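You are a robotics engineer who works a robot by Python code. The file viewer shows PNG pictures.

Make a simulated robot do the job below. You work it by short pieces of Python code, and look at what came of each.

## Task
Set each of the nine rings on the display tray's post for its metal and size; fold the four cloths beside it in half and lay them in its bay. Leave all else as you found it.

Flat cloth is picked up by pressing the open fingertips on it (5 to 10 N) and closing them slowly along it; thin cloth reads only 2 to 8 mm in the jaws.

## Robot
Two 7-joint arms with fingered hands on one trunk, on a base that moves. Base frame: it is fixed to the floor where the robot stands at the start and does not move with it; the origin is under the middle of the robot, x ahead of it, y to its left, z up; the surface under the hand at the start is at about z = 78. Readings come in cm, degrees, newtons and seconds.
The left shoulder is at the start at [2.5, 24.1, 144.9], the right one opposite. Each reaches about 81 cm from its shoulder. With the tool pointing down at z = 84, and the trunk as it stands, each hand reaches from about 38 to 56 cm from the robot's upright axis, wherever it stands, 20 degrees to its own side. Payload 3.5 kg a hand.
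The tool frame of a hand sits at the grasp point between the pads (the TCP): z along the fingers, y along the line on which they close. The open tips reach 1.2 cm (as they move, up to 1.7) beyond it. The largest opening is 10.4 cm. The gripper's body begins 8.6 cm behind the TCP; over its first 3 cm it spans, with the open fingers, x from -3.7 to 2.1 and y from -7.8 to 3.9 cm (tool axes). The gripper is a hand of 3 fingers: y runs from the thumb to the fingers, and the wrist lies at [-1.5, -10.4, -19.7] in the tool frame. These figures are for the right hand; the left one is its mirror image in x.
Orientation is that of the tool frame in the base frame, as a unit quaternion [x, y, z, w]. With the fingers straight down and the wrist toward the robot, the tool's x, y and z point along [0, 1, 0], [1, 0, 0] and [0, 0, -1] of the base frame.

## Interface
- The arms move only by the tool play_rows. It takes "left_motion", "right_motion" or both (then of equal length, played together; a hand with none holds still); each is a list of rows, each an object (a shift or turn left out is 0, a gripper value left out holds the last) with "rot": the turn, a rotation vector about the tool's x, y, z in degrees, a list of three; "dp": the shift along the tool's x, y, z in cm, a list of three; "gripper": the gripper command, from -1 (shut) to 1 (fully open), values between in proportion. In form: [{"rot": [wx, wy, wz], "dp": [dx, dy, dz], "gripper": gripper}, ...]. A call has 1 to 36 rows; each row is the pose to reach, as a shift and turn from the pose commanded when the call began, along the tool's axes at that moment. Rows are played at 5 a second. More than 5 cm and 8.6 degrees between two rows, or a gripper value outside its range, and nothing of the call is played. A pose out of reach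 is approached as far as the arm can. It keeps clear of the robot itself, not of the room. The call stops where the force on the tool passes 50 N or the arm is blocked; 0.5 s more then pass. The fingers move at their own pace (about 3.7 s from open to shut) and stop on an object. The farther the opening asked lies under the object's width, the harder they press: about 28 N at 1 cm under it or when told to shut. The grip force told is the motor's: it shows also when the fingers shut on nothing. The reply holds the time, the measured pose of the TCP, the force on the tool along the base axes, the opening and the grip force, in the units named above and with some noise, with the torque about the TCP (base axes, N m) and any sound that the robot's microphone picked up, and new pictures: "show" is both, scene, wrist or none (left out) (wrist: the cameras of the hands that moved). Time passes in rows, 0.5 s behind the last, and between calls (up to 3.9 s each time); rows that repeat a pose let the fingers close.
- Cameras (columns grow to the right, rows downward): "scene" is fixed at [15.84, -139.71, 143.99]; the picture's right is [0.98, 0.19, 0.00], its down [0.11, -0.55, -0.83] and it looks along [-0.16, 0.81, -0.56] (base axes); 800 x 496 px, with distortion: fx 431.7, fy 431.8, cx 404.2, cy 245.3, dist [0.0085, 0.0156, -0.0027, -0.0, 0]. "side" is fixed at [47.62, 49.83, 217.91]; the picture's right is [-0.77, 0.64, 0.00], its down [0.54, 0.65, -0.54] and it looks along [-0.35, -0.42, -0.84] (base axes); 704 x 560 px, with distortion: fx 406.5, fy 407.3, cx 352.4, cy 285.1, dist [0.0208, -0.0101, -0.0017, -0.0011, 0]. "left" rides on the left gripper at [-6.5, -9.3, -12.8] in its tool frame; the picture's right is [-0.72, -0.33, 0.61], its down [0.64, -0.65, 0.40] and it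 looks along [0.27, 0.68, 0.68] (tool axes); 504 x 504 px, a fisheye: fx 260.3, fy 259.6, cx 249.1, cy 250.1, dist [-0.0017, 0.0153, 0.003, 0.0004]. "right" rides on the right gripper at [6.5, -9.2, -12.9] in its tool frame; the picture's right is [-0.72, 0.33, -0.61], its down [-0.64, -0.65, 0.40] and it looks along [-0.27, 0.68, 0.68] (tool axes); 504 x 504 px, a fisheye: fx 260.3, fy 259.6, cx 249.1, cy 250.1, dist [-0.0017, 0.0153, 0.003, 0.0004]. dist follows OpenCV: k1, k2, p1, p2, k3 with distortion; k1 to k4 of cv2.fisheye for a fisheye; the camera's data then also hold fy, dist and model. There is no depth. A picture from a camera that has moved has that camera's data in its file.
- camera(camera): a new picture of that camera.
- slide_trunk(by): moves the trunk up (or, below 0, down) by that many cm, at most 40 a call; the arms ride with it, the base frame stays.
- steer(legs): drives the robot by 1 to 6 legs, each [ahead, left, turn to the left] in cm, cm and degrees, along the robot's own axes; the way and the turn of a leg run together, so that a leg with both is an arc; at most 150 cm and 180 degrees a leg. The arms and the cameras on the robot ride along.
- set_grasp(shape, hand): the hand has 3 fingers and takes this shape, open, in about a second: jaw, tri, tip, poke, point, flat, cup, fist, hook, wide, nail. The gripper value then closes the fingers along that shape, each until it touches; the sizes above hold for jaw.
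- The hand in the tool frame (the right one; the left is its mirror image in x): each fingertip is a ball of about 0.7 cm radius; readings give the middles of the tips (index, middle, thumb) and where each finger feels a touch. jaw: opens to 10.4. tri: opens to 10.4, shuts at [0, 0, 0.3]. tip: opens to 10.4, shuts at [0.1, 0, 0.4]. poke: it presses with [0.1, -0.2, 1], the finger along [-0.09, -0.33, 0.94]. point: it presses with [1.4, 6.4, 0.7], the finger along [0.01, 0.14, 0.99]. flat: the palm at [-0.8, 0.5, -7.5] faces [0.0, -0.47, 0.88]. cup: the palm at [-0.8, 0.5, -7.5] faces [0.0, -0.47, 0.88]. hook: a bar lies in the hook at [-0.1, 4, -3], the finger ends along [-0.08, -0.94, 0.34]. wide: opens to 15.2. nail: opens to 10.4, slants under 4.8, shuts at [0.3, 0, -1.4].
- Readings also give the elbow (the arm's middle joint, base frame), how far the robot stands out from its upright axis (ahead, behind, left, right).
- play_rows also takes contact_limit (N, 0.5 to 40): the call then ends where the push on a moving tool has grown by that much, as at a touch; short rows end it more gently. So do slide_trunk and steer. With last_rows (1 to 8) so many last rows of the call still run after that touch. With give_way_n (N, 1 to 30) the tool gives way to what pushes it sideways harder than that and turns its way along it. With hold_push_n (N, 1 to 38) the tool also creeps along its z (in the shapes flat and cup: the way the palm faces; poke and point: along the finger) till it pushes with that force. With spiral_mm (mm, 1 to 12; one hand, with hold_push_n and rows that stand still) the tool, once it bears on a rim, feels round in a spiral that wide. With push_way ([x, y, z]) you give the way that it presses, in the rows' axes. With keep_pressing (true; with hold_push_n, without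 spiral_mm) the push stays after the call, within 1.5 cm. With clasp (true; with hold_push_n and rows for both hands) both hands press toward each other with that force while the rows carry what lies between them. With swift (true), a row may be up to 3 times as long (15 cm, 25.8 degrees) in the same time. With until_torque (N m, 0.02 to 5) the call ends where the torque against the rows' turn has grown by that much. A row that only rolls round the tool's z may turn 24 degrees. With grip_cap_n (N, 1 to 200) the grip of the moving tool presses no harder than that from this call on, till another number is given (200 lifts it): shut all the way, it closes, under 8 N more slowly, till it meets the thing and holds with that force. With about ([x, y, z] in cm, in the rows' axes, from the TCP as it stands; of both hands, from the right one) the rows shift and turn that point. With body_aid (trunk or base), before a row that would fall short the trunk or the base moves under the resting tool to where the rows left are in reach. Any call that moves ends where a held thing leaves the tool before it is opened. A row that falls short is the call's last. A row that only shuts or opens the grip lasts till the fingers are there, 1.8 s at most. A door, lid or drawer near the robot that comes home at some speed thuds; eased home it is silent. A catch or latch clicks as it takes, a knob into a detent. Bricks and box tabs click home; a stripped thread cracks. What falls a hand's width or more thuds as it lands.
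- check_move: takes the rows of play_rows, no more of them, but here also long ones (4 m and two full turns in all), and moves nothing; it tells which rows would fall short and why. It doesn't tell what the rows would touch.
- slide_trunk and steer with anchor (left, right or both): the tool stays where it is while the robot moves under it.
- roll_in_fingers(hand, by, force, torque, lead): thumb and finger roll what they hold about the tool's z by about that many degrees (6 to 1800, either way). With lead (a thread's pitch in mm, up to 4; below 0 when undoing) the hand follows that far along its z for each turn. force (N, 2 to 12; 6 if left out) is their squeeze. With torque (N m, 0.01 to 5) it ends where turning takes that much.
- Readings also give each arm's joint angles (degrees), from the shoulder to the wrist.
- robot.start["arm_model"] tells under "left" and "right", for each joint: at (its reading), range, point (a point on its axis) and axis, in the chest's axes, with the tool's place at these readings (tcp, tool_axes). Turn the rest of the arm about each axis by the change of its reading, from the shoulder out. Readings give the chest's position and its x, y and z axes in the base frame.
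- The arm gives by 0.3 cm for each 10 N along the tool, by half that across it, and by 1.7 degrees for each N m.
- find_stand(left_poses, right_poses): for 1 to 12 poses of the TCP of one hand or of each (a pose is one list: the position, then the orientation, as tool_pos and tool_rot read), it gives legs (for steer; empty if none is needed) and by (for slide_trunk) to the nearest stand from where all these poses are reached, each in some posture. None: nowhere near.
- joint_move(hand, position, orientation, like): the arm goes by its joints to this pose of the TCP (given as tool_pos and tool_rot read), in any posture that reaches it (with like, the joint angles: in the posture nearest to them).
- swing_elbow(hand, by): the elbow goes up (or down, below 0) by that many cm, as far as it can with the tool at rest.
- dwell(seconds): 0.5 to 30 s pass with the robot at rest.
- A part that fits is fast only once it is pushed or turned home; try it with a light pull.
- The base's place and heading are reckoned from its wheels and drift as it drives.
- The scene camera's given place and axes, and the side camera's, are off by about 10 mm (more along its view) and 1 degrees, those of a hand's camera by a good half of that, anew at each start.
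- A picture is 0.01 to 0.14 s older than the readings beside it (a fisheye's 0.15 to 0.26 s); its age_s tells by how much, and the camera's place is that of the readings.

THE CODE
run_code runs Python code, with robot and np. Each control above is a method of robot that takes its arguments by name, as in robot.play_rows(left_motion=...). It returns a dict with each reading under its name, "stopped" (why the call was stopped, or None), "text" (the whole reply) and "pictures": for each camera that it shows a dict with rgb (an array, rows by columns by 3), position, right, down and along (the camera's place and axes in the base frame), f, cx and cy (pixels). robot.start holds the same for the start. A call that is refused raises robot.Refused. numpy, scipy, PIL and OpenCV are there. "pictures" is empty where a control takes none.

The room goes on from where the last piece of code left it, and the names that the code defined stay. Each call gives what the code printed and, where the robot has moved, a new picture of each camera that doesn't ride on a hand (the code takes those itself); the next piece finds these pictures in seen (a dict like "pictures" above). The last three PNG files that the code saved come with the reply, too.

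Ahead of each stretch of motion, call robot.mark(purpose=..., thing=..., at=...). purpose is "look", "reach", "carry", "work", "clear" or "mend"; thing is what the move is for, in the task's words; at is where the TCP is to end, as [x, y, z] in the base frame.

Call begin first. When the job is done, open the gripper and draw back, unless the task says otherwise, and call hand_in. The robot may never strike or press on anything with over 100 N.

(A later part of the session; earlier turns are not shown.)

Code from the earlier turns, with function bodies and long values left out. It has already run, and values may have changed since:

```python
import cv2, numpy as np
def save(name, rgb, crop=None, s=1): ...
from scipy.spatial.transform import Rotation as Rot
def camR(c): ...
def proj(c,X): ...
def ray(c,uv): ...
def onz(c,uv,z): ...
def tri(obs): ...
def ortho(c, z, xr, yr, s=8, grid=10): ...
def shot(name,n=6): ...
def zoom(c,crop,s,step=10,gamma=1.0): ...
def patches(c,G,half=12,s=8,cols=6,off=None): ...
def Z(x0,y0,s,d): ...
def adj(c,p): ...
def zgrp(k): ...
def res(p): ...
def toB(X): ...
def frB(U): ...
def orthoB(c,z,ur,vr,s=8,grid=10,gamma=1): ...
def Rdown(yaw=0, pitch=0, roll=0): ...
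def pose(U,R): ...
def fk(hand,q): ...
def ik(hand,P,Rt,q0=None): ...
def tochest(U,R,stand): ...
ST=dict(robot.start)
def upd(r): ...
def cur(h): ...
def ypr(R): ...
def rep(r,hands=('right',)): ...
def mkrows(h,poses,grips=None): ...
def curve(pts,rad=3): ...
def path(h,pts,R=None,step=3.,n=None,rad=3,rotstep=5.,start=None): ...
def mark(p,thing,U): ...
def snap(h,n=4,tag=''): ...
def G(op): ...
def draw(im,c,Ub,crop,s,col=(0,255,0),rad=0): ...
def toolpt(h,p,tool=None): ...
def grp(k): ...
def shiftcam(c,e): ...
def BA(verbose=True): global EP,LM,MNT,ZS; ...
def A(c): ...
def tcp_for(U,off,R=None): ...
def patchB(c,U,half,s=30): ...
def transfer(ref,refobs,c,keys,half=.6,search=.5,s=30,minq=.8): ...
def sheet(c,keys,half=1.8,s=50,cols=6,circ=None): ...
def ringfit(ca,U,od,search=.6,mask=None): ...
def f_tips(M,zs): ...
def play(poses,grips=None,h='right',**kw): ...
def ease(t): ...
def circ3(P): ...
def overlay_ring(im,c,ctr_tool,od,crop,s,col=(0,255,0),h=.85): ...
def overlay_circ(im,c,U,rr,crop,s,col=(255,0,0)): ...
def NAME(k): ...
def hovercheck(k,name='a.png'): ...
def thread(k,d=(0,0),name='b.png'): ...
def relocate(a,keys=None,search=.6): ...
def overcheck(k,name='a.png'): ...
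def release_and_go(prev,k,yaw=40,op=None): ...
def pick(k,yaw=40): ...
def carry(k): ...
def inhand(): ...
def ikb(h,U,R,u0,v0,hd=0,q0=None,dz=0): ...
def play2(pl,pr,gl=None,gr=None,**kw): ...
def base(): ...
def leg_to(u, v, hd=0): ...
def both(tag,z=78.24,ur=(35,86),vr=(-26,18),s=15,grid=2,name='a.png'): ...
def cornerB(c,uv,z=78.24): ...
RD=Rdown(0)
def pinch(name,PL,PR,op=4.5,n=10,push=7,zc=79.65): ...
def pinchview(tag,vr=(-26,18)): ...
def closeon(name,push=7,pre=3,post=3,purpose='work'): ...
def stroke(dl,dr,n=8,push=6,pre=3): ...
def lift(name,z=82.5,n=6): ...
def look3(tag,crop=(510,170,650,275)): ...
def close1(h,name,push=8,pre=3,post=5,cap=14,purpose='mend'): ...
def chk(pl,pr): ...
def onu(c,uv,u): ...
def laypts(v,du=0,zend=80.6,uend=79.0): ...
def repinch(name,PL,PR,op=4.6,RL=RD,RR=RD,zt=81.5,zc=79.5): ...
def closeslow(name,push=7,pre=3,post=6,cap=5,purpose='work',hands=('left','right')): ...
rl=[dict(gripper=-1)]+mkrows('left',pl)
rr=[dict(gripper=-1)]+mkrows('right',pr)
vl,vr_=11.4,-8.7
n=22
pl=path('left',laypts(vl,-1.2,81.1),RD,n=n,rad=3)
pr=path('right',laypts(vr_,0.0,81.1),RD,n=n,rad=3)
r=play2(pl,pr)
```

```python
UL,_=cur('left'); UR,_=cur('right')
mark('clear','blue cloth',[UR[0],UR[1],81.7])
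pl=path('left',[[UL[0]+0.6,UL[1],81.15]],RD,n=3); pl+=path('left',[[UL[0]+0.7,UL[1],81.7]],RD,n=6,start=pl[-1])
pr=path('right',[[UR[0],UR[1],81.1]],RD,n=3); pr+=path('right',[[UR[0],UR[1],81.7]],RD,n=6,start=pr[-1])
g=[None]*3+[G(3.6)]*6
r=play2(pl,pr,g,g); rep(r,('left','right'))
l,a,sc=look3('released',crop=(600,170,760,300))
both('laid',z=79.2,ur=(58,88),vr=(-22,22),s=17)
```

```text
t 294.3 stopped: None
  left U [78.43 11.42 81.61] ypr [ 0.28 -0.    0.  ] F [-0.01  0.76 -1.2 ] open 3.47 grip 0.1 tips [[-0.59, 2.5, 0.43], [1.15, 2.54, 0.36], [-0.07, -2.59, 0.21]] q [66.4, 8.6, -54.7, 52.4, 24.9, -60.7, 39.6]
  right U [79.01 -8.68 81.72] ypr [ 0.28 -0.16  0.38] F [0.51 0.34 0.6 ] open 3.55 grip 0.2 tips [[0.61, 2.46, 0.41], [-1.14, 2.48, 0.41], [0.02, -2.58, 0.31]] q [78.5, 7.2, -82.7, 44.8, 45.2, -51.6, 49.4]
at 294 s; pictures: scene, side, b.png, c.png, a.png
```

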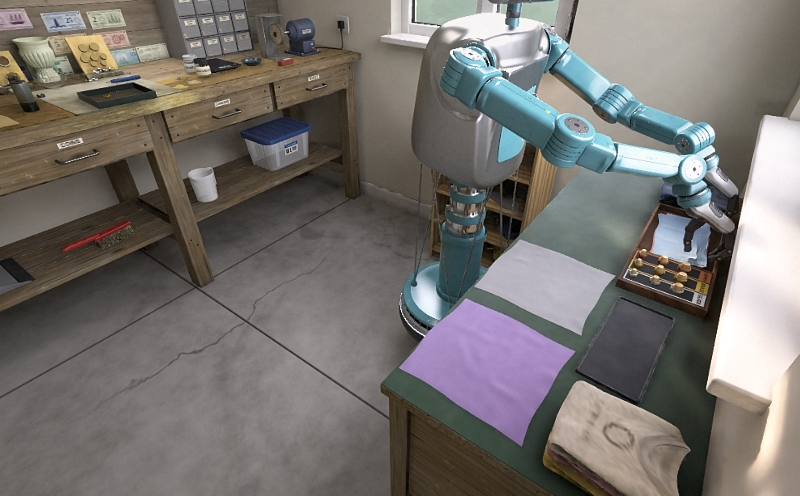

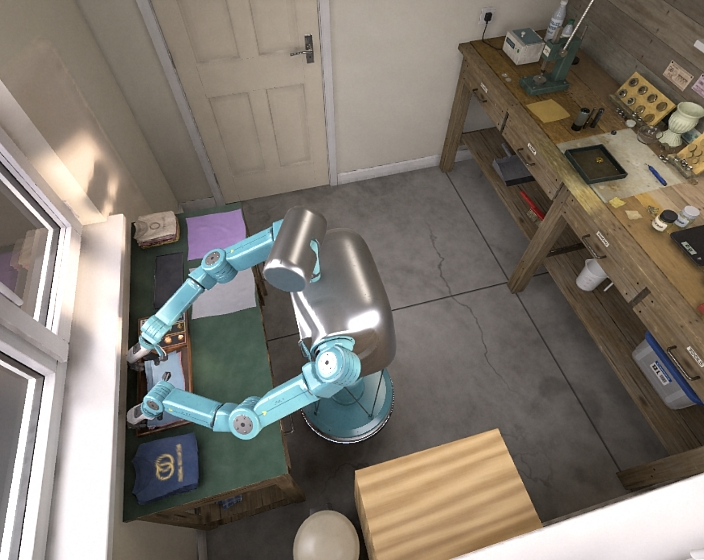

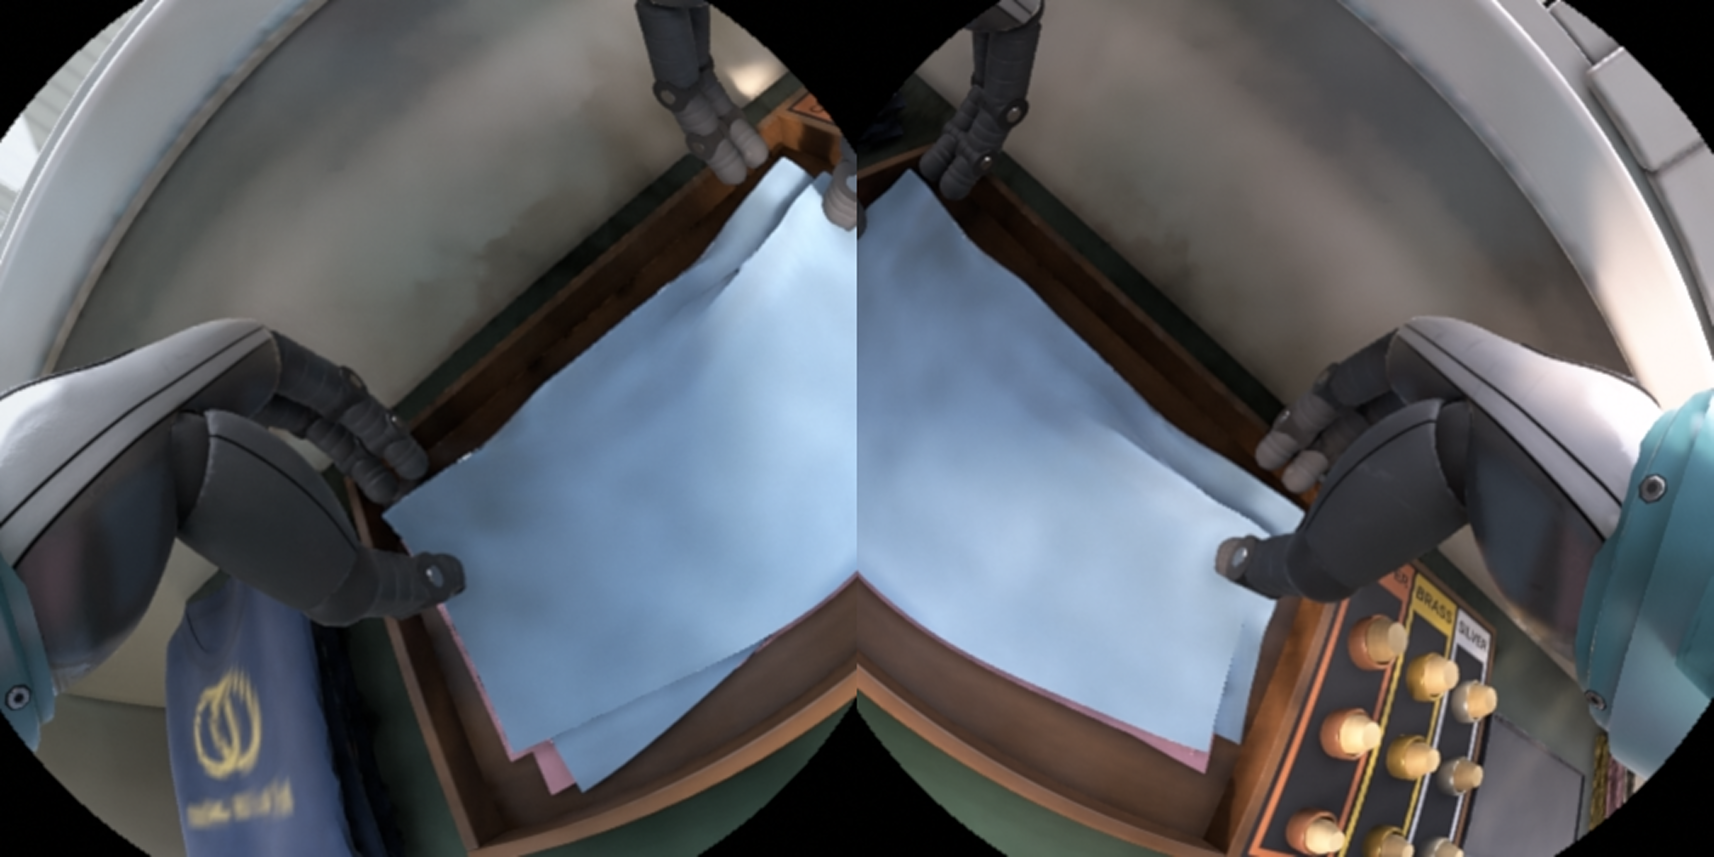

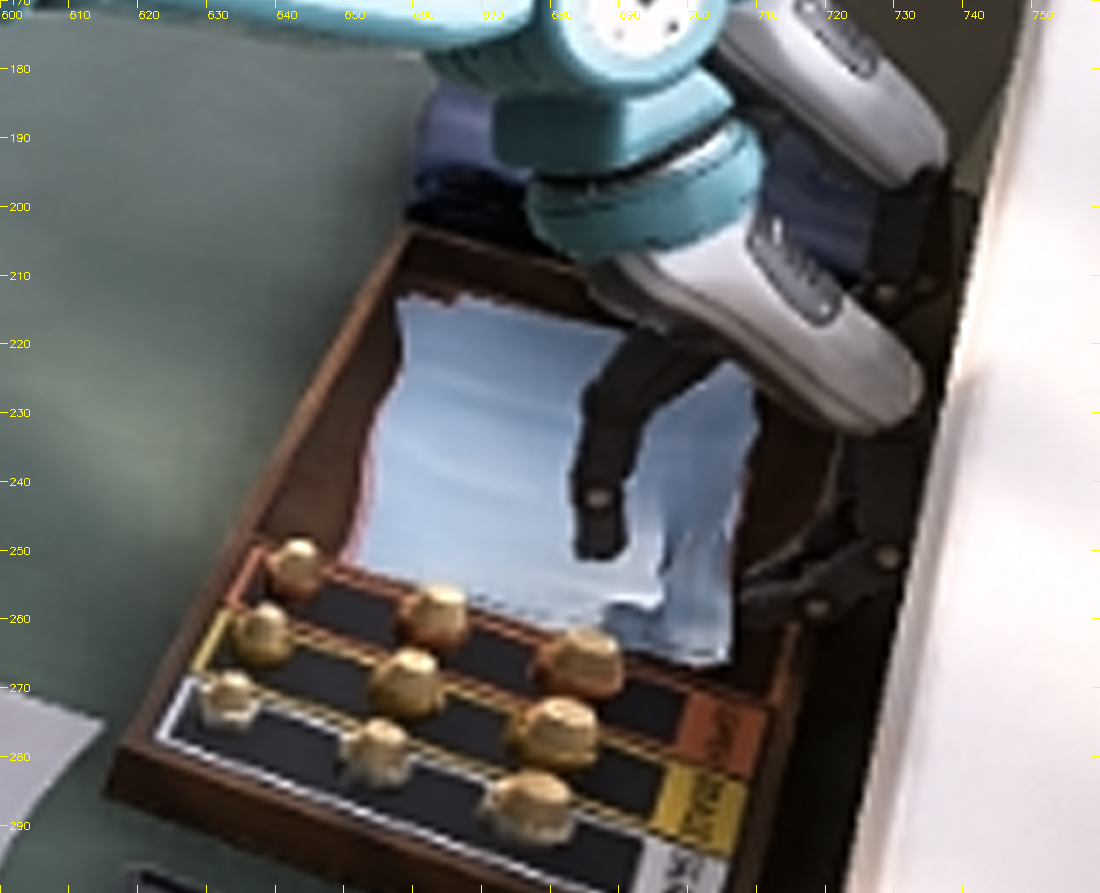

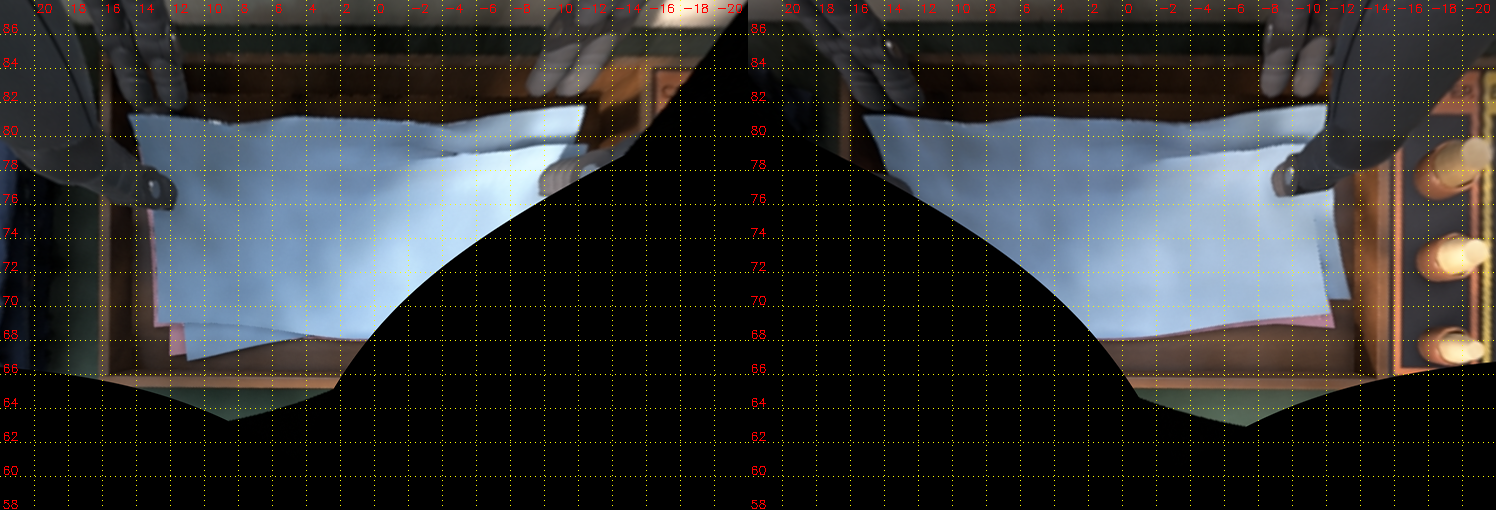

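```python
def pose(U,R=RD): return [float(x) for x in frB(U)]+[float(x) for x in Rot.from_matrix(R).as_quat()]
Lp=[[52,-27.6,79.3],[53,-27.6,91],[60,11,92],[78.5,11,81.6]]; Rp=[[52,-47.7,79.3],[53,-47.7,91],[60,-9,92],[79,-9,81.6]]
r=robot.find_stand(left_poses=[pose(U) for U in Lp],right_poses=[pose(U) for U in Rp]); print(r['text'])
for u0,v0,hd in [(9,-10,0),(9,-14,0),(9,-18,0),(9,-22,0),(8,-18,0),(9,-18,-8),(9,-18,8)]:
    print(u0,v0,hd,[ (float(ikb('left',U,RD,u0,v0,hd)[1]),int(ikb('left',U,RD,u0,v0,hd)[0][3])) for U in Lp],[(float(ikb('right',U,RD,u0,v0,hd)[1]),int(ikb('right',U,RD,u0,v0,hd)[0][3])) for U in Rp])
print(base(),ST['stands out'])
```

```text
legs: [[0.0, 0.0, -15.0]]
by: -20.0
9 -10 0 [(0.0, 70), (0.0, 79), (0.0, 121), (0.0, 54)] [(0.0, 118), (0.0, 127), (0.0, 101), (1.16, 11)]
9 -14 0 [(0.0, 81), (0.0, 90), (0.0, 120), (0.0, 54)] [(0.0, 122), (0.0, 131), (0.0, 94), (2.65, 11)]
9 -18 0 [(0.0, 91), (0.0, 99), (0.0, 119), (0.0, 52)] [(0.0, 125), (0.0, 134), (0.0, 86), (4.33, 14)]
9 -22 0 [(0.0, 99), (0.0, 107), (0.0, 117), (0.0, 48)] [(0.0, 126), (0.0, 136), (0.0, 77), (6.27, 19)]
8 -18 0 [(0.0, 89), (0.0, 97), (0.0, 117), (0.0, 46)] [(0.0, 123), (0.0, 132), (0.0, 84), (5.06, 13)]
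9 -18 -8 [(0.0, 99), (0.01, 107), (0.0, 126), (0.0, 66)] [(0.0, 118), (0.0, 127), (0.0, 76), (7.64, 25)]
9 -18 8 [(0.0, 83), (0.0, 91), (0.0, 111), (0.01, 26)] [(0.0, 130), (0.0, 140), (0.0, 96), (1.39, 11)]
[ 9.75  0.58 -0.3 ] [76.0, 24.0, 34.0, 32.0]
at 294 s; pictures: scene, side
```

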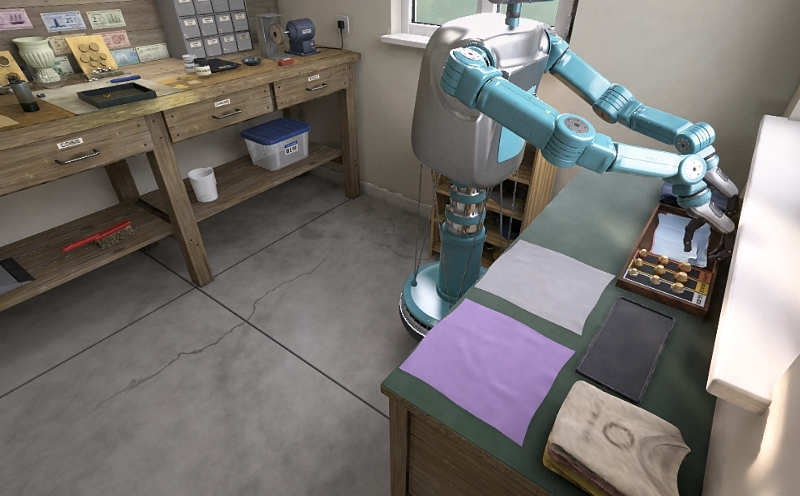

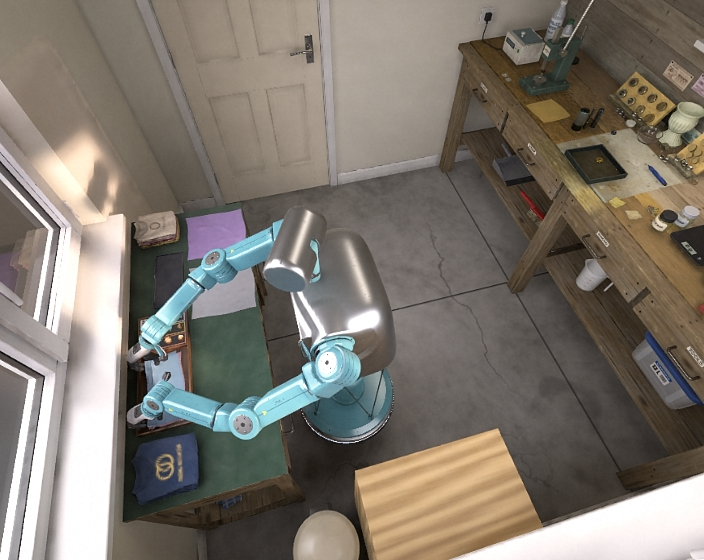

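```python
UL,_=cur('left'); UR,_=cur('right')
PL=(52.0,-27.6); PR=(51.85,-47.7)
n=28
pl=path('left',[[UL[0]-0.8,UL[1],85.5],[66,6,88],[*PL,85.5],[*PL,79.7]],RD,n=n,rad=3)
pr=path('right',[[UR[0]-0.8,UR[1],85.5],[66,-14,88],[*PR,85.5],[*PR,79.7]],RD,n=n,rad=3)
pl+=path('left',[[52.5,-27.6,91]],RD,n=6,start=pl[-1]); pr+=path('right',[[52.5,-47.7,91]],RD,n=6,start=pr[-1])
r=chk(pl,pr)
for u0,v0,hd in [(9.75,0.58,0),(9.75,0.58,-8),(9.75,-4,0),(9.75,-6,0),(9.75,-7.5,0),(9.75,-3,-5)]:
    print(u0,v0,hd,[ (float(ikb('left',U,RD,u0,v0,hd)[1]),int(ikb('left',U,RD,u0,v0,hd)[0][3])) for U in Lp],[(float(ikb('right',U,RD,u0,v0,hd)[1]),int(ikb('right',U,RD,u0,v0,hd)[0][3])) for U in Rp], ikb('left',Lp[0],RD,u0,v0,hd))
```

```text
left hand would fall short: row 19, 20, 21, 22, 23, 24, 25, 26, 27, 28, 29, 30, 31, 32, 33, 34 (row 19: joint 2 at its end (1 is at the shoulder); short by 2.3 cm and 0.0 degrees; no clear posture reaches the last pose from here; it does with the base 0.0 cm ahead and -10.0 to the left and the trunk moved by -15.0; with body_aid the robot looks for a place from which the rows are in reach)
left fingertips at the last pose, as now bent (base frame): [[38.5, -48.2, 90.7], [39.2, -46.7, 90.7], [34.1, -45.6, 90.9]]
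right fingertips at the last pose, as now bent (base frame): [[30.7, -65.4, 90.6], [30.0, -66.9, 90.6], [25.9, -63.8, 90.7]]
9.75 0.58 0 [(6.84, 65), (6.6, 73), (0.0, 117), (0.0, 51)] [(0.0, 105), (0.0, 113), (0.0, 116), (0.0, 47)] (array([ 61., -23., -90.,  65.,  15., -81.,  91.]), np.float64(6.84), array([ 38.,  10., 101.]))
9.75 0.58 -8 [(3.45, 60), (2.83, 67), (0.0, 126), (0.0, 67)] [(0.0, 100), (0.0, 108), (0.0, 108), (0.58, 12)] (array([ 65., -23., -90.,  60.,  19., -84.,  95.]), np.float64(3.45), array([ 40.,   6., 103.]))
9.75 -4 0 [(3.14, 65), (2.91, 73), (0.0, 120), (0.0, 55)] [(0.0, 112), (0.0, 121), (0.0, 111), (0.0, 37)] (array([ 61., -23., -90.,  65.,  15., -85.,  90.]), np.float64(3.14), array([ 38.,   6., 101.]))
9.75 -6 0 [(1.54, 65), (1.3, 73), (0.0, 121), (0.0, 57)] [(0.0, 115), (0.0, 123), (0.0, 109), (0.01, 31)] (array([ 61., -23., -90.,  65.,  16., -86.,  90.]), np.float64(1.54), array([ 38.,   4., 101.]))
9.75 -7.5 0 [(0.34, 65), (0.1, 73), (0.0, 122), (0.0, 57)] [(0.0, 117), (0.0, 126), (0.0, 107), (0.01, 23)] (array([ 61., -23., -90.,  65.,  15., -87.,  89.]), np.float64(0.34), array([ 38.,   2., 101.]))
9.75 -3 -5 [(1.85, 62), (1.38, 70), (0.0, 125), (0.0, 64)] [(0.0, 108), (0.0, 116), (0.0, 107), (0.29, 12)] (array([ 63., -23., -90.,  62.,  18., -86.,  93.]), np.float64(1.85), array([ 40.,   4., 102.]))
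at 294 s; pictures: scene, side
```

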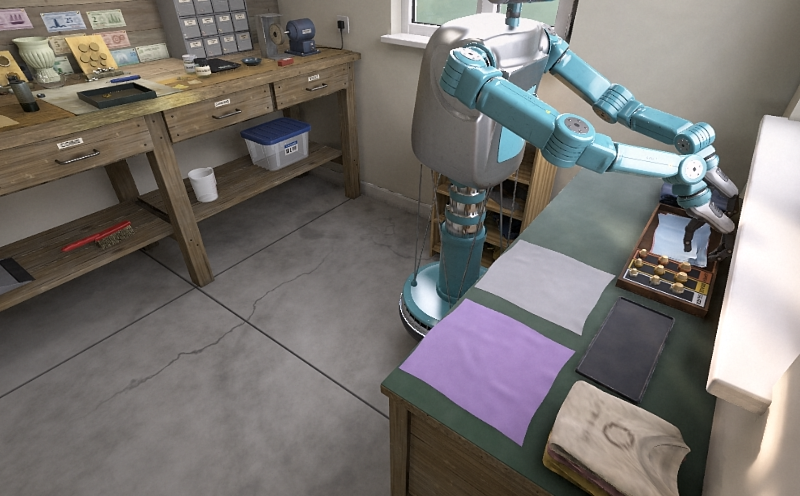

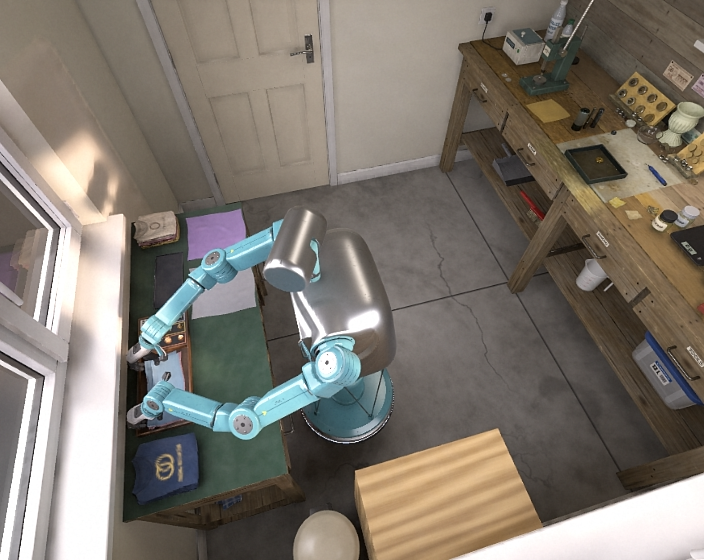

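```python
UL,_=cur('left'); UR,_=cur('right')
R5=Rdown(0,0.4)
mark('clear','blue cloth',[54.2,-9.6,84])
n=16
pl=path('left',[[UL[0]-1.0,UL[1],85.5],[66,11,86.5],[54.2,10.5,84]],R5,n=n,rad=3)
pr=path('right',[[UR[0]-1.0,UR[1],85.5],[66,-9,86.5],[54.2,-9.6,84]],R5,n=n,rad=3)
g=[None]*6+[G(4.5)]*(n-6)
r=play2(pl,pr,g,g); rep(r,('left','right'))
l,a=both('stack2',z=79.2,ur=(58,88),vr=(-32,22),s=13,name='c.png')
mark('reach','gray cloth',[51.9,-47.7,84])
r=upd(robot.steer(legs=[leg_to(7.5,-37.5)])); rep(r,('left','right')); print(base())
l,a=both('gray0',ur=(35,80),vr=(-60,-16),s=15)
```

```text
t 297.7 stopped: None
  left U [54.23 10.49 84.11] ypr [-0.29  0.35 -0.09] F [ 0.31  1.02 -0.3 ] open 4.4 grip 0.1 tips [[-0.52, 3.0, 0.38], [1.0, 2.96, 0.35], [-0.01, -3.03, 0.39]] q [44.8, 30.5, -61.2, 124.0, 13.2, -95.9, 66.3]
  right U [54.17 -9.51 83.94] ypr [-0.3   0.57  0.04] F [0.39 0.83 1.3 ] open 4.4 grip 0.0 tips [[0.61, 3.0, 0.39], [-1.08, 3.02, 0.46], [-0.02, -3.13, 0.32]] q [71.4, 34.8, -90.8, 123.2, 24.7, -88.2, 90.0]
t 300.4 stopped: None
  left U [ 51.76 -27.89  84.17] ypr [-0.2   0.35 -0.09] F [ 0.24  0.44 -0.4 ] open 4.4 grip 0.1 tips [[-0.52, 3.0, 0.38], [1.0, 2.96, 0.35], [-0.01, -3.03, 0.39]] q [44.9, 30.5, -61.2, 124.0, 13.3, -96.0, 66.3]
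  right U [ 51.77 -47.92  83.93] ypr [-0.2   0.57  0.04] F [ 0.16 -0.36  1.  ] open 4.4 grip 0.3 tips [[0.61, 3.0, 0.39], [-1.08, 3.02, 0.46], [-0.02, -3.13, 0.32]] q [71.4, 34.8, -90.8, 123.1, 24.8, -88.2, 89.9]
[  7.36 -38.26  -0.2 ]
at 300 s; pictures: scene, side, c.png, a.png
```

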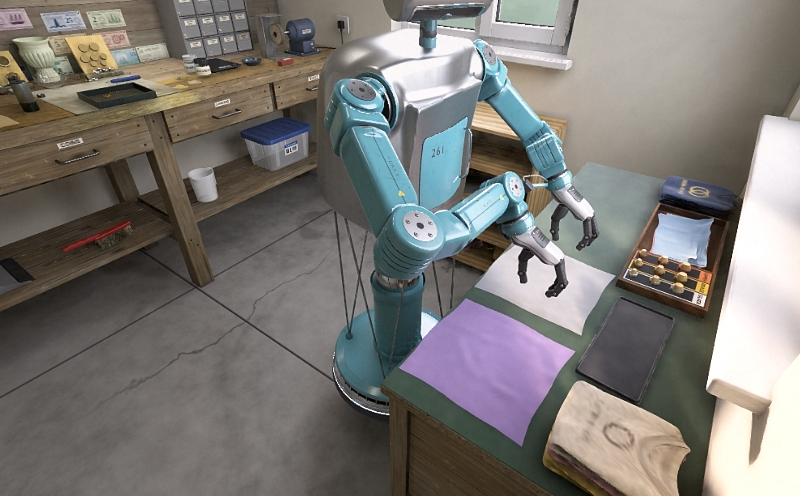

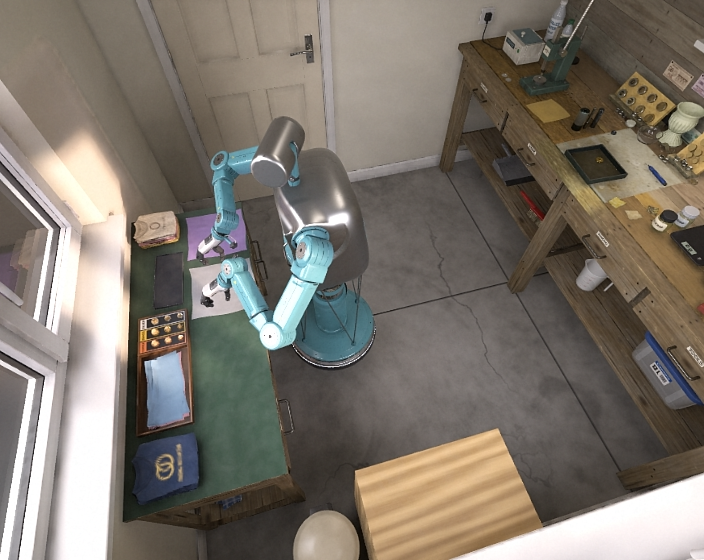

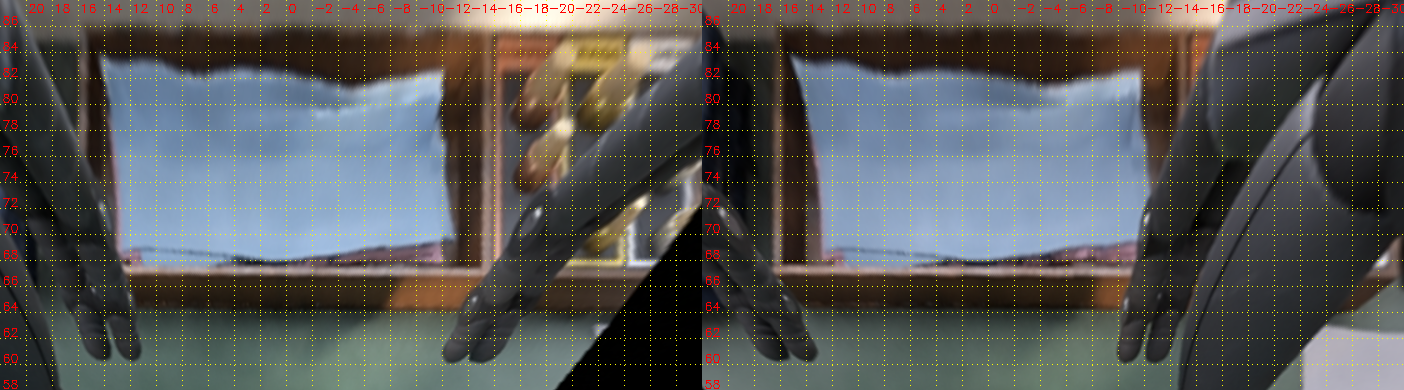

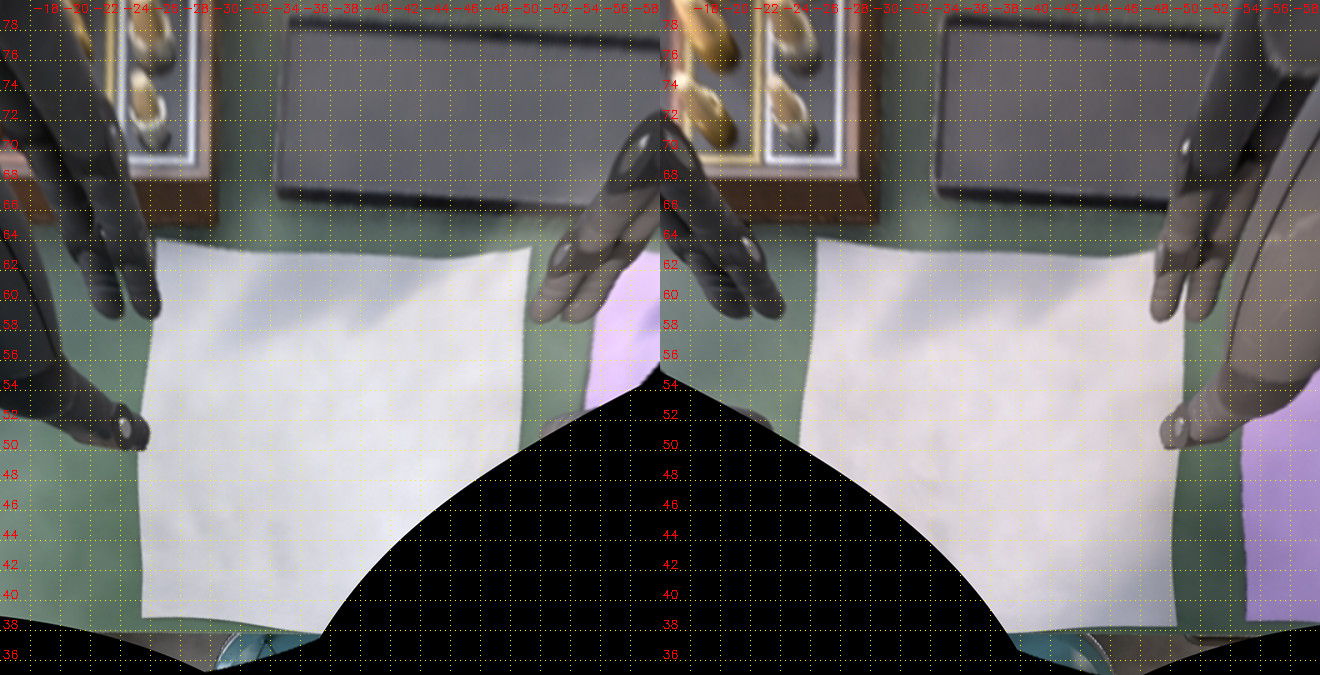

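```python
def down(name,PL,PR,op=4.5,R=R5,zc=79.4,n=8):
    mark('reach',name,[*PR,79.3])
    r=play2(path('left',[[*PL,81.5],[*PL,zc]],R,n=n,rad=1),path('right',[[*PR,81.5],[*PR,zc]],R,n=n,rad=1),[G(op)]*n,[G(op)]*n); rep(r,('left','right'))
def gather(name,push=9,cap=7,pre=4,dy=(0.3,0.3),dz=0.12,m=9,hands=('left','right'),purpose='work'):
    mark(purpose,name,cur(hands[-1])[0]); kw={}
    for h,d in zip(hands,dy):
        kw[h+'_motion']=[dict(dp=[0,0,0])]*pre+[dict(dp=[0,d*(i+1)/m,dz*(i+1)/m],gripper=-1) for i in range(m)]+[dict(dp=[0,d,dz],gripper=-1)]*2
    r=upd(robot.play_rows(hold_push_n=push,grip_cap_n=cap,**kw)); rep(r,hands); return r
down('gray cloth',(51.4,-28.2),(50.8,-48.1))
r=gather('gray cloth')
l,a=pinchview('gray1',vr=(-58,-18))
```

```text
t 302.3 stopped: None
  left U [ 51.37 -28.22  79.41] ypr [-0.2   0.25 -0.03] F [ 0.21  0.75 -0.1 ] open 4.4 grip 0.0 tips [[-0.52, 3.0, 0.38], [1.0, 2.96, 0.35], [-0.01, -3.03, 0.39]] q [40.4, 30.4, -64.1, 118.9, 7.6, -88.9, 67.5]
  right U [ 50.79 -48.15  79.35] ypr [-0.2   0.57  0.04] F [0.16 0.62 0.4 ] open 4.4 grip 0.1 tips [[0.61, 3.0, 0.39], [-1.08, 3.02, 0.46], [-0.02, -3.13, 0.32]] q [65.9, 34.6, -93.8, 119.8, 17.7, -84.3, 91.5]
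t 307.7 stopped: None
  left U [ 51.93 -28.28  79.11] ypr [-0.2   1.11 -0.17] F [ 3.54  0.17 10.2 ] open 1.09 grip 7.1 tips [[-0.47, 0.3, 0.28], [1.11, 1.46, 0.39], [-0.14, -1.14, 0.25]] q [40.2, 30.1, -64.0, 117.6, 6.8, -87.4, 67.4]
  right U [ 50.98 -48.01  79.22] ypr [-0.14  0.38  0.16] F [-4.22  1.83  7.4 ] open 0.17 grip 7.3 tips [[0.5, -0.83, 0.01], [-1.05, 0.21, 0.36], [-0.15, -1.64, 0.41]] q [65.7, 34.4, -93.4, 118.9, 17.9, -83.7, 91.0]
at 308 s; pictures: scene, side, a.png, b.png
```

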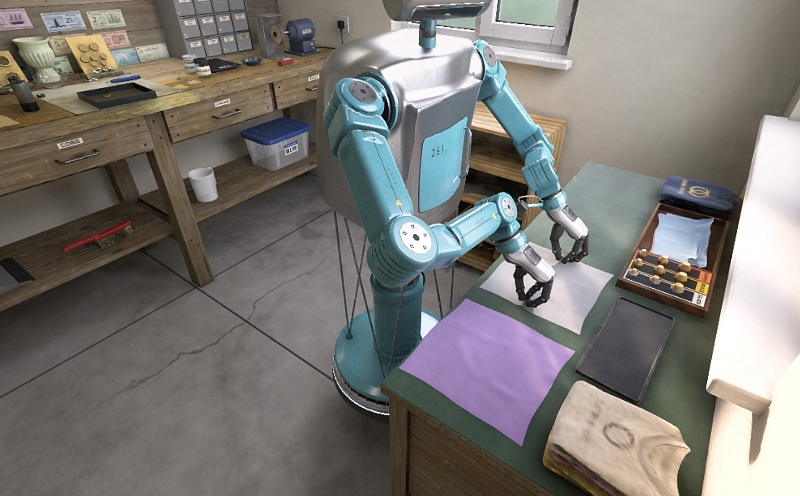

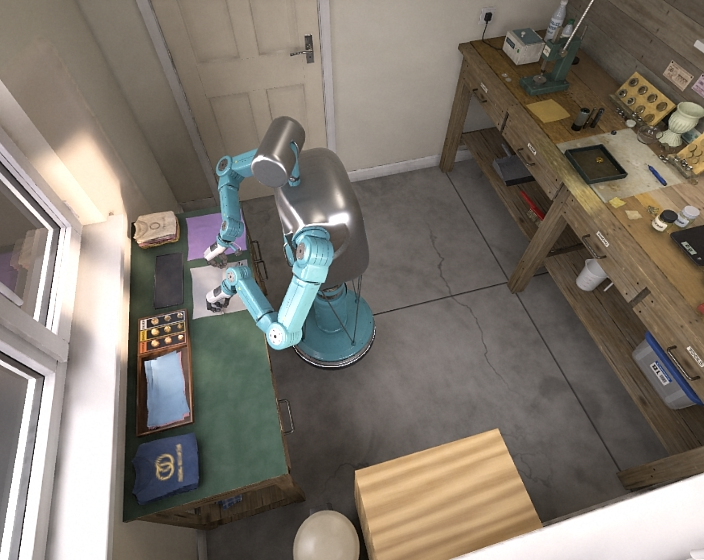

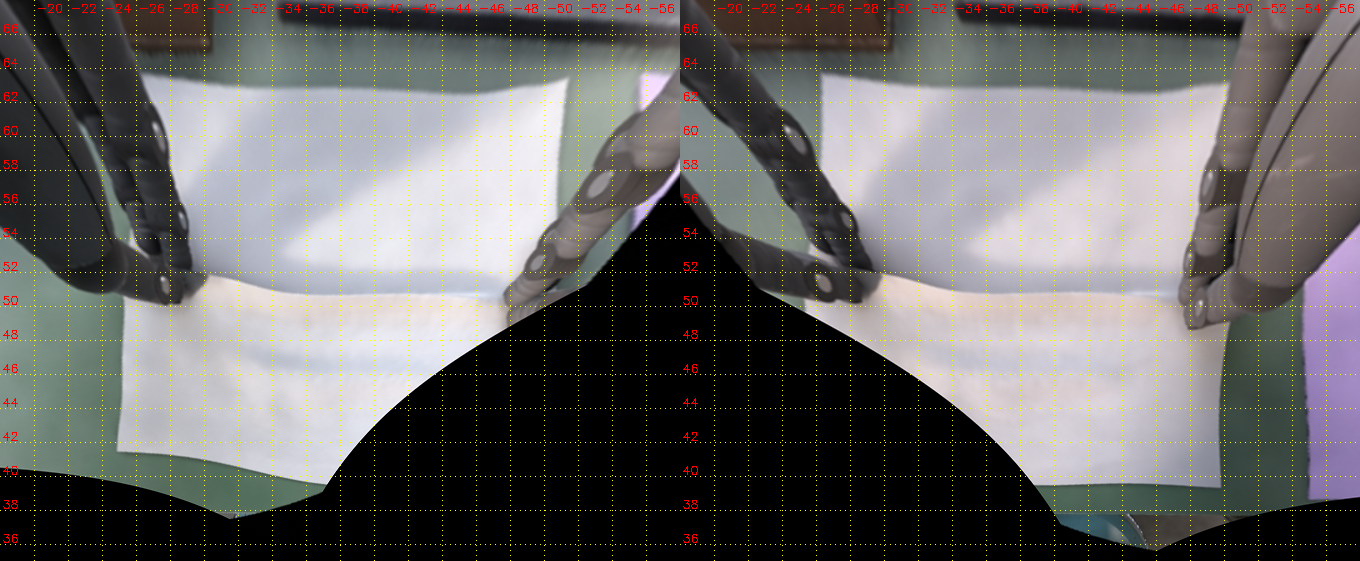

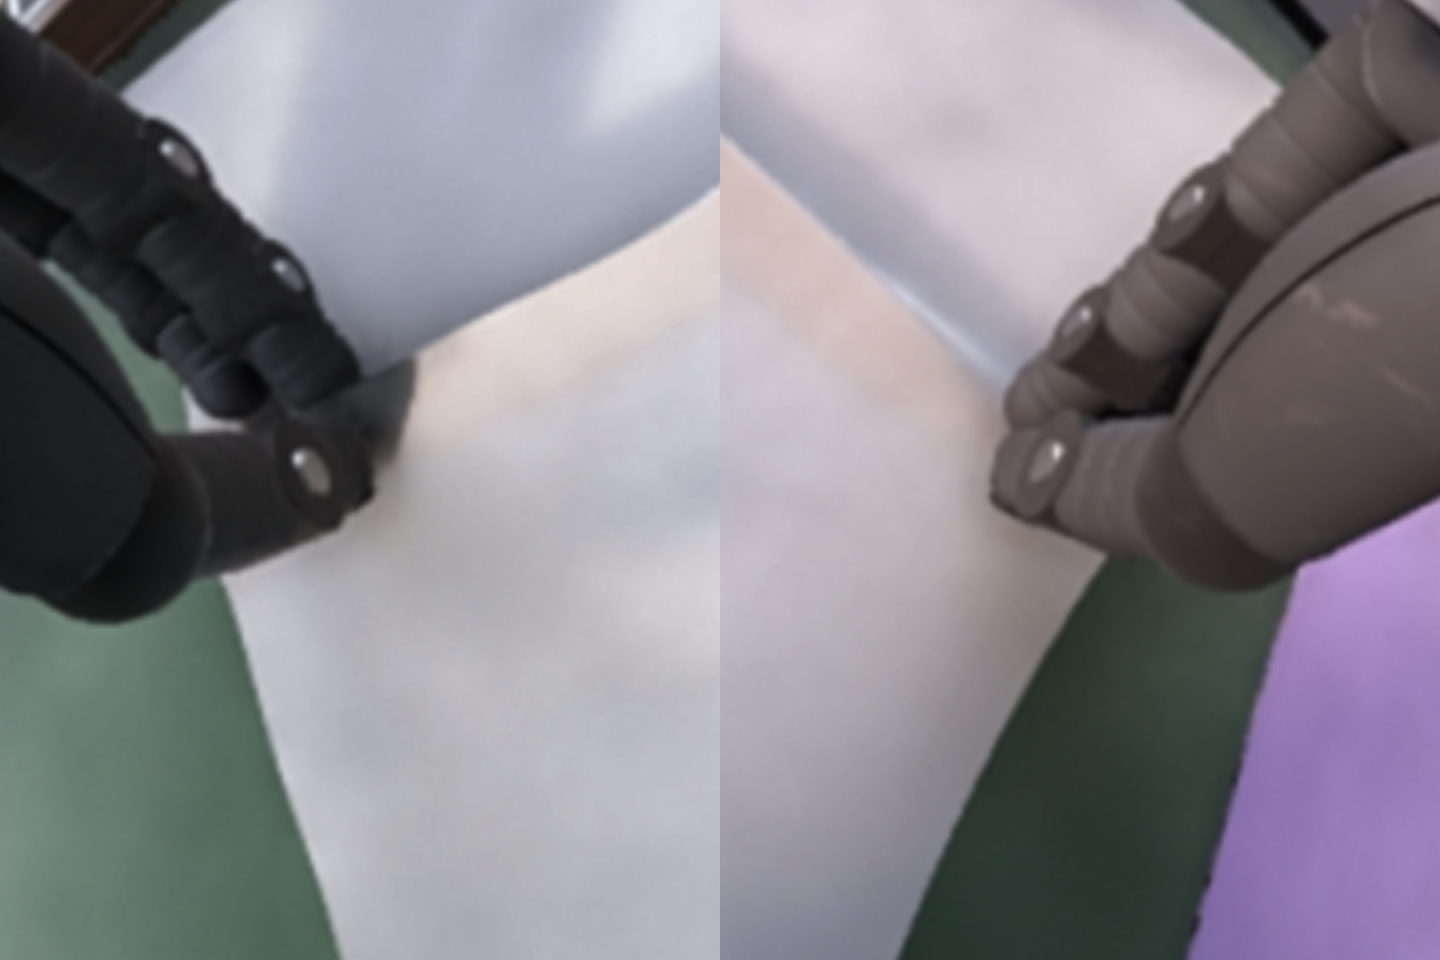

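```python
R15=Rdown(0,1.5)
def reset2(name,PL,PR,opl,opr,zt=80.5,R=R15,purpose='work'):
    mark(purpose,name,[*(PR if PR is not None else PL),79.3]); kw={}
    for h,P,op in (('left',PL,opl),('right',PR,opr)):
        if P is None: continue
        U,Rc=cur(h)
        p1=path(h,[[U[0],U[1],zt-0.3],[*P,zt]],R,n=6,rad=0.5); p2=path(h,[[*P,79.55]],R,n=4,start=p1[-1])
        kw[h+'_motion']=mkrows(h,p1+p2,[None]*2+[G(op)]*8)
    r=upd(robot.play_rows(**kw)); rep(r,('left','right')); return r
r=reset2('gray cloth',(52.8,-28.2),(51.7,-48.1),2.8,3.6)
l,a=pinchview('gray2',vr=(-58,-18))
```

```text
t 310.0 stopped: None
  left U [ 52.63 -28.15  79.23] ypr [0.37 0.95 0.2 ] F [-0.22  2.2   5.2 ] open 2.67 grip 0.1 tips [[-0.6, 2.11, 0.35], [1.13, 2.12, 0.4], [0.0, -2.17, 0.3]] q [40.7, 29.5, -63.3, 116.4, 7.2, -87.7, 66.8]
  right U [ 51.78 -48.17  79.35] ypr [ 0.28  1.44 -0.52] F [0.51 0.34 3.8 ] open 3.21 grip 0.1 tips [[0.65, 2.48, 0.47], [-1.13, 2.53, 0.36], [0.04, -2.58, 0.32]] q [65.8, 34.3, -93.1, 118.1, 17.2, -83.3, 89.9]
at 310 s; pictures: scene, side, a.png, b.png
```

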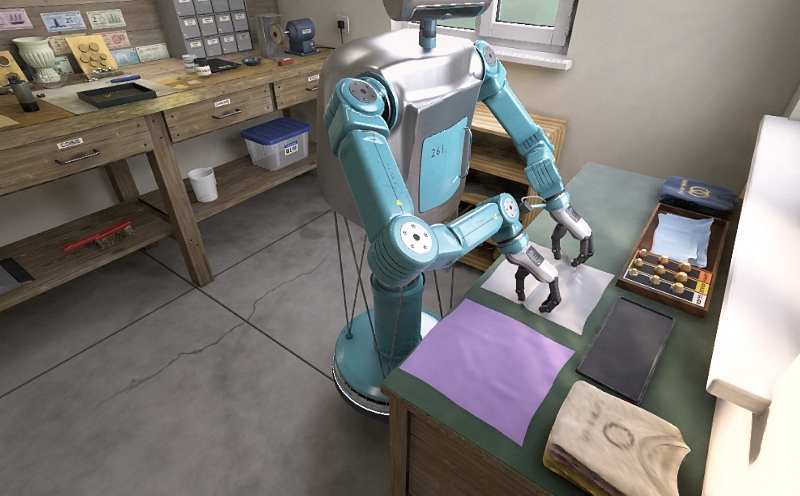

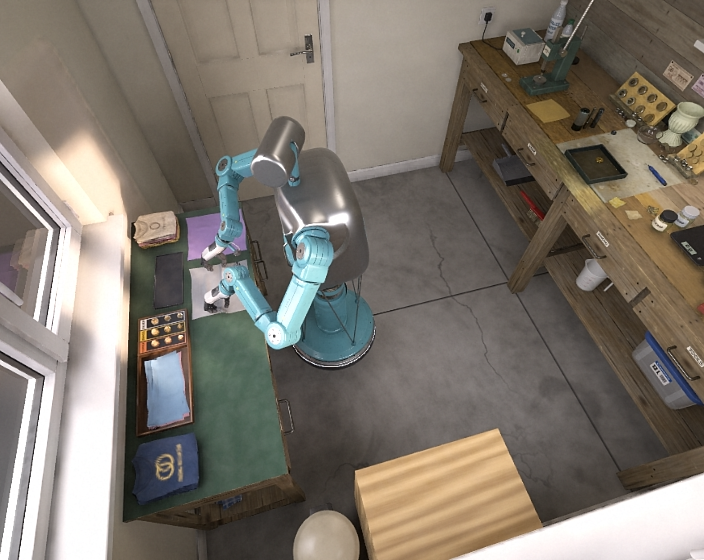

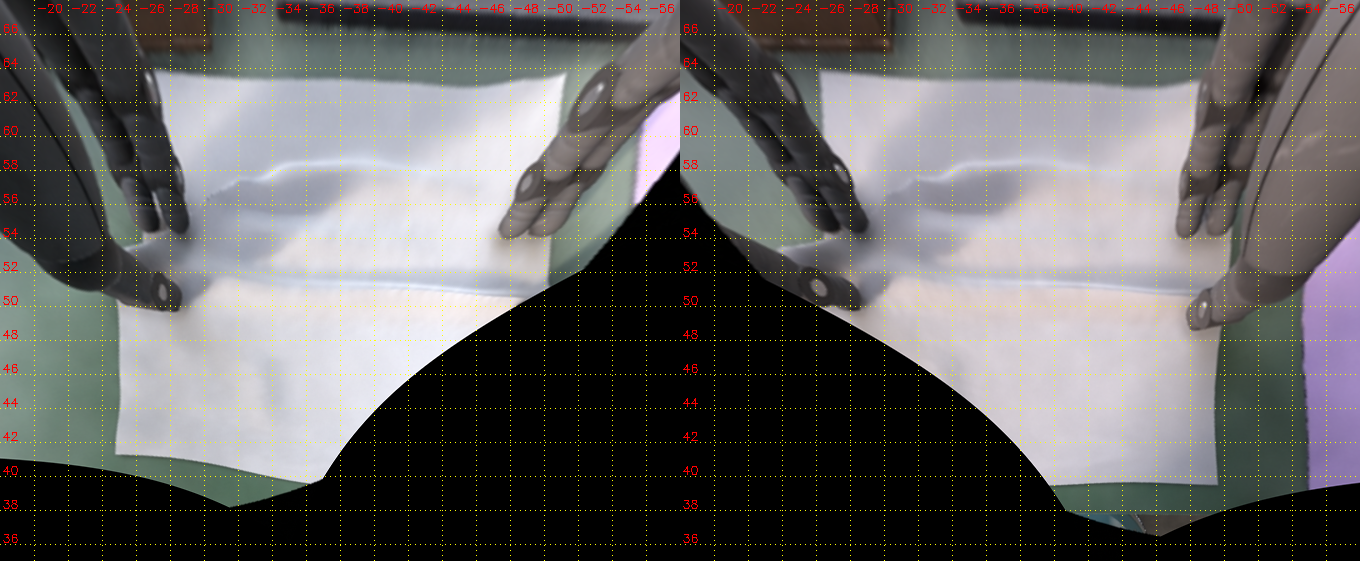

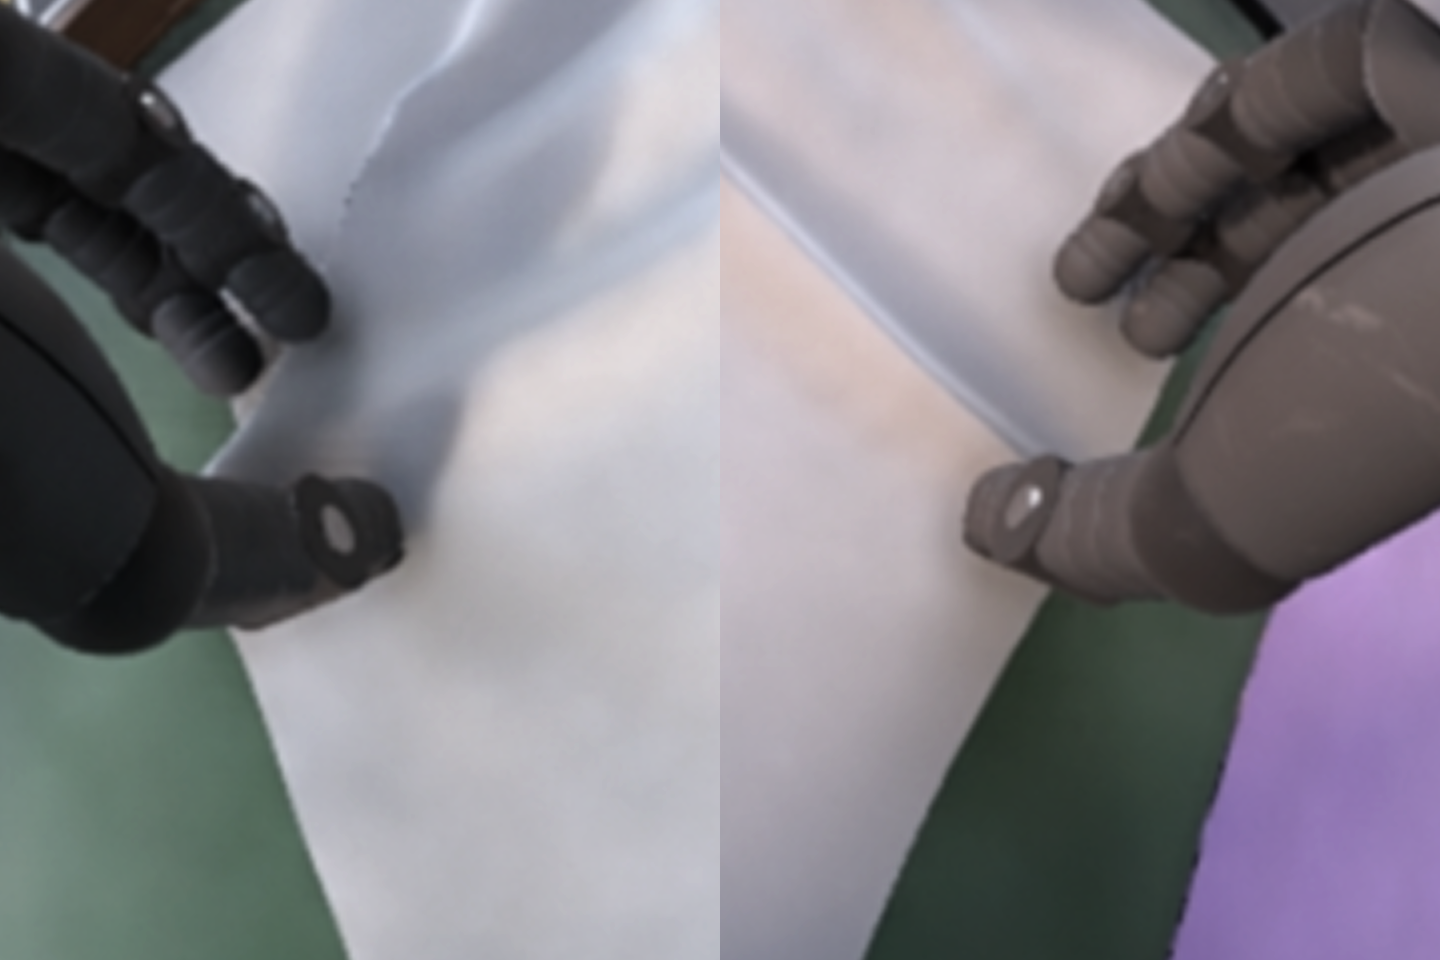

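```python
def feed(name,dy=(1.7,1.9),m=(5,6),push=7,cap=7,pre=2,dz=0.1,hands=('left','right'),purpose='work',lead=1):
    U=cur(hands[-1])[0]; mark(purpose,name,[U[0]+dy[-1],U[1],79.2]); kw={}; M=max(m)+lead
    for h,d,mm in zip(hands,dy,m):
        rows=[dict(dp=[0,0,0])]*pre
        for i in range(M):
            f=min(1,(i+1)/(mm+lead-0.5)); row=dict(dp=[0,d*f,dz*f])
            if i>=lead: row['gripper']=-1
            rows.append(row)
        kw[h+'_motion']=rows+[dict(dp=[0,d,dz],gripper=-1)]*2
    r=upd(robot.play_rows(hold_push_n=push,grip_cap_n=cap,**kw)); rep(r,hands); return r
r=feed('gray cloth')
l,a=pinchview('gray3',vr=(-58,-18))
sc=shot('scene',12); sc['name']='scene'; save('c.png',zoom(sc,(470,230,620,340),7.5,gamma=1.5))
```

```text
t 312.7 stopped: None
  left U [ 54.39 -28.2   79.19] ypr [0.28 0.99 0.04] F [ 1.74 -0.21  5.4 ] open 0.07 grip 7.4 tips [[-0.57, 0.0, 0.29], [1.07, -0.02, 0.42], [-0.07, -1.41, 0.17]] q [42.1, 28.5, -62.3, 113.0, 8.6, -85.8, 65.3]
  right U [ 53.59 -48.12  79.26] ypr [ 0.38  1.24 -0.4 ] F [-1.97  0.98  4.9 ] open 0.41 grip 6.9 tips [[0.58, -0.55, 0.15], [-1.11, -0.09, 0.26], [-0.03, -2.06, 0.22]] q [66.5, 33.6, -91.8, 114.4, 18.9, -80.7, 87.8]
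at 313 s; pictures: scene, side, a.png, b.png, c.png
```

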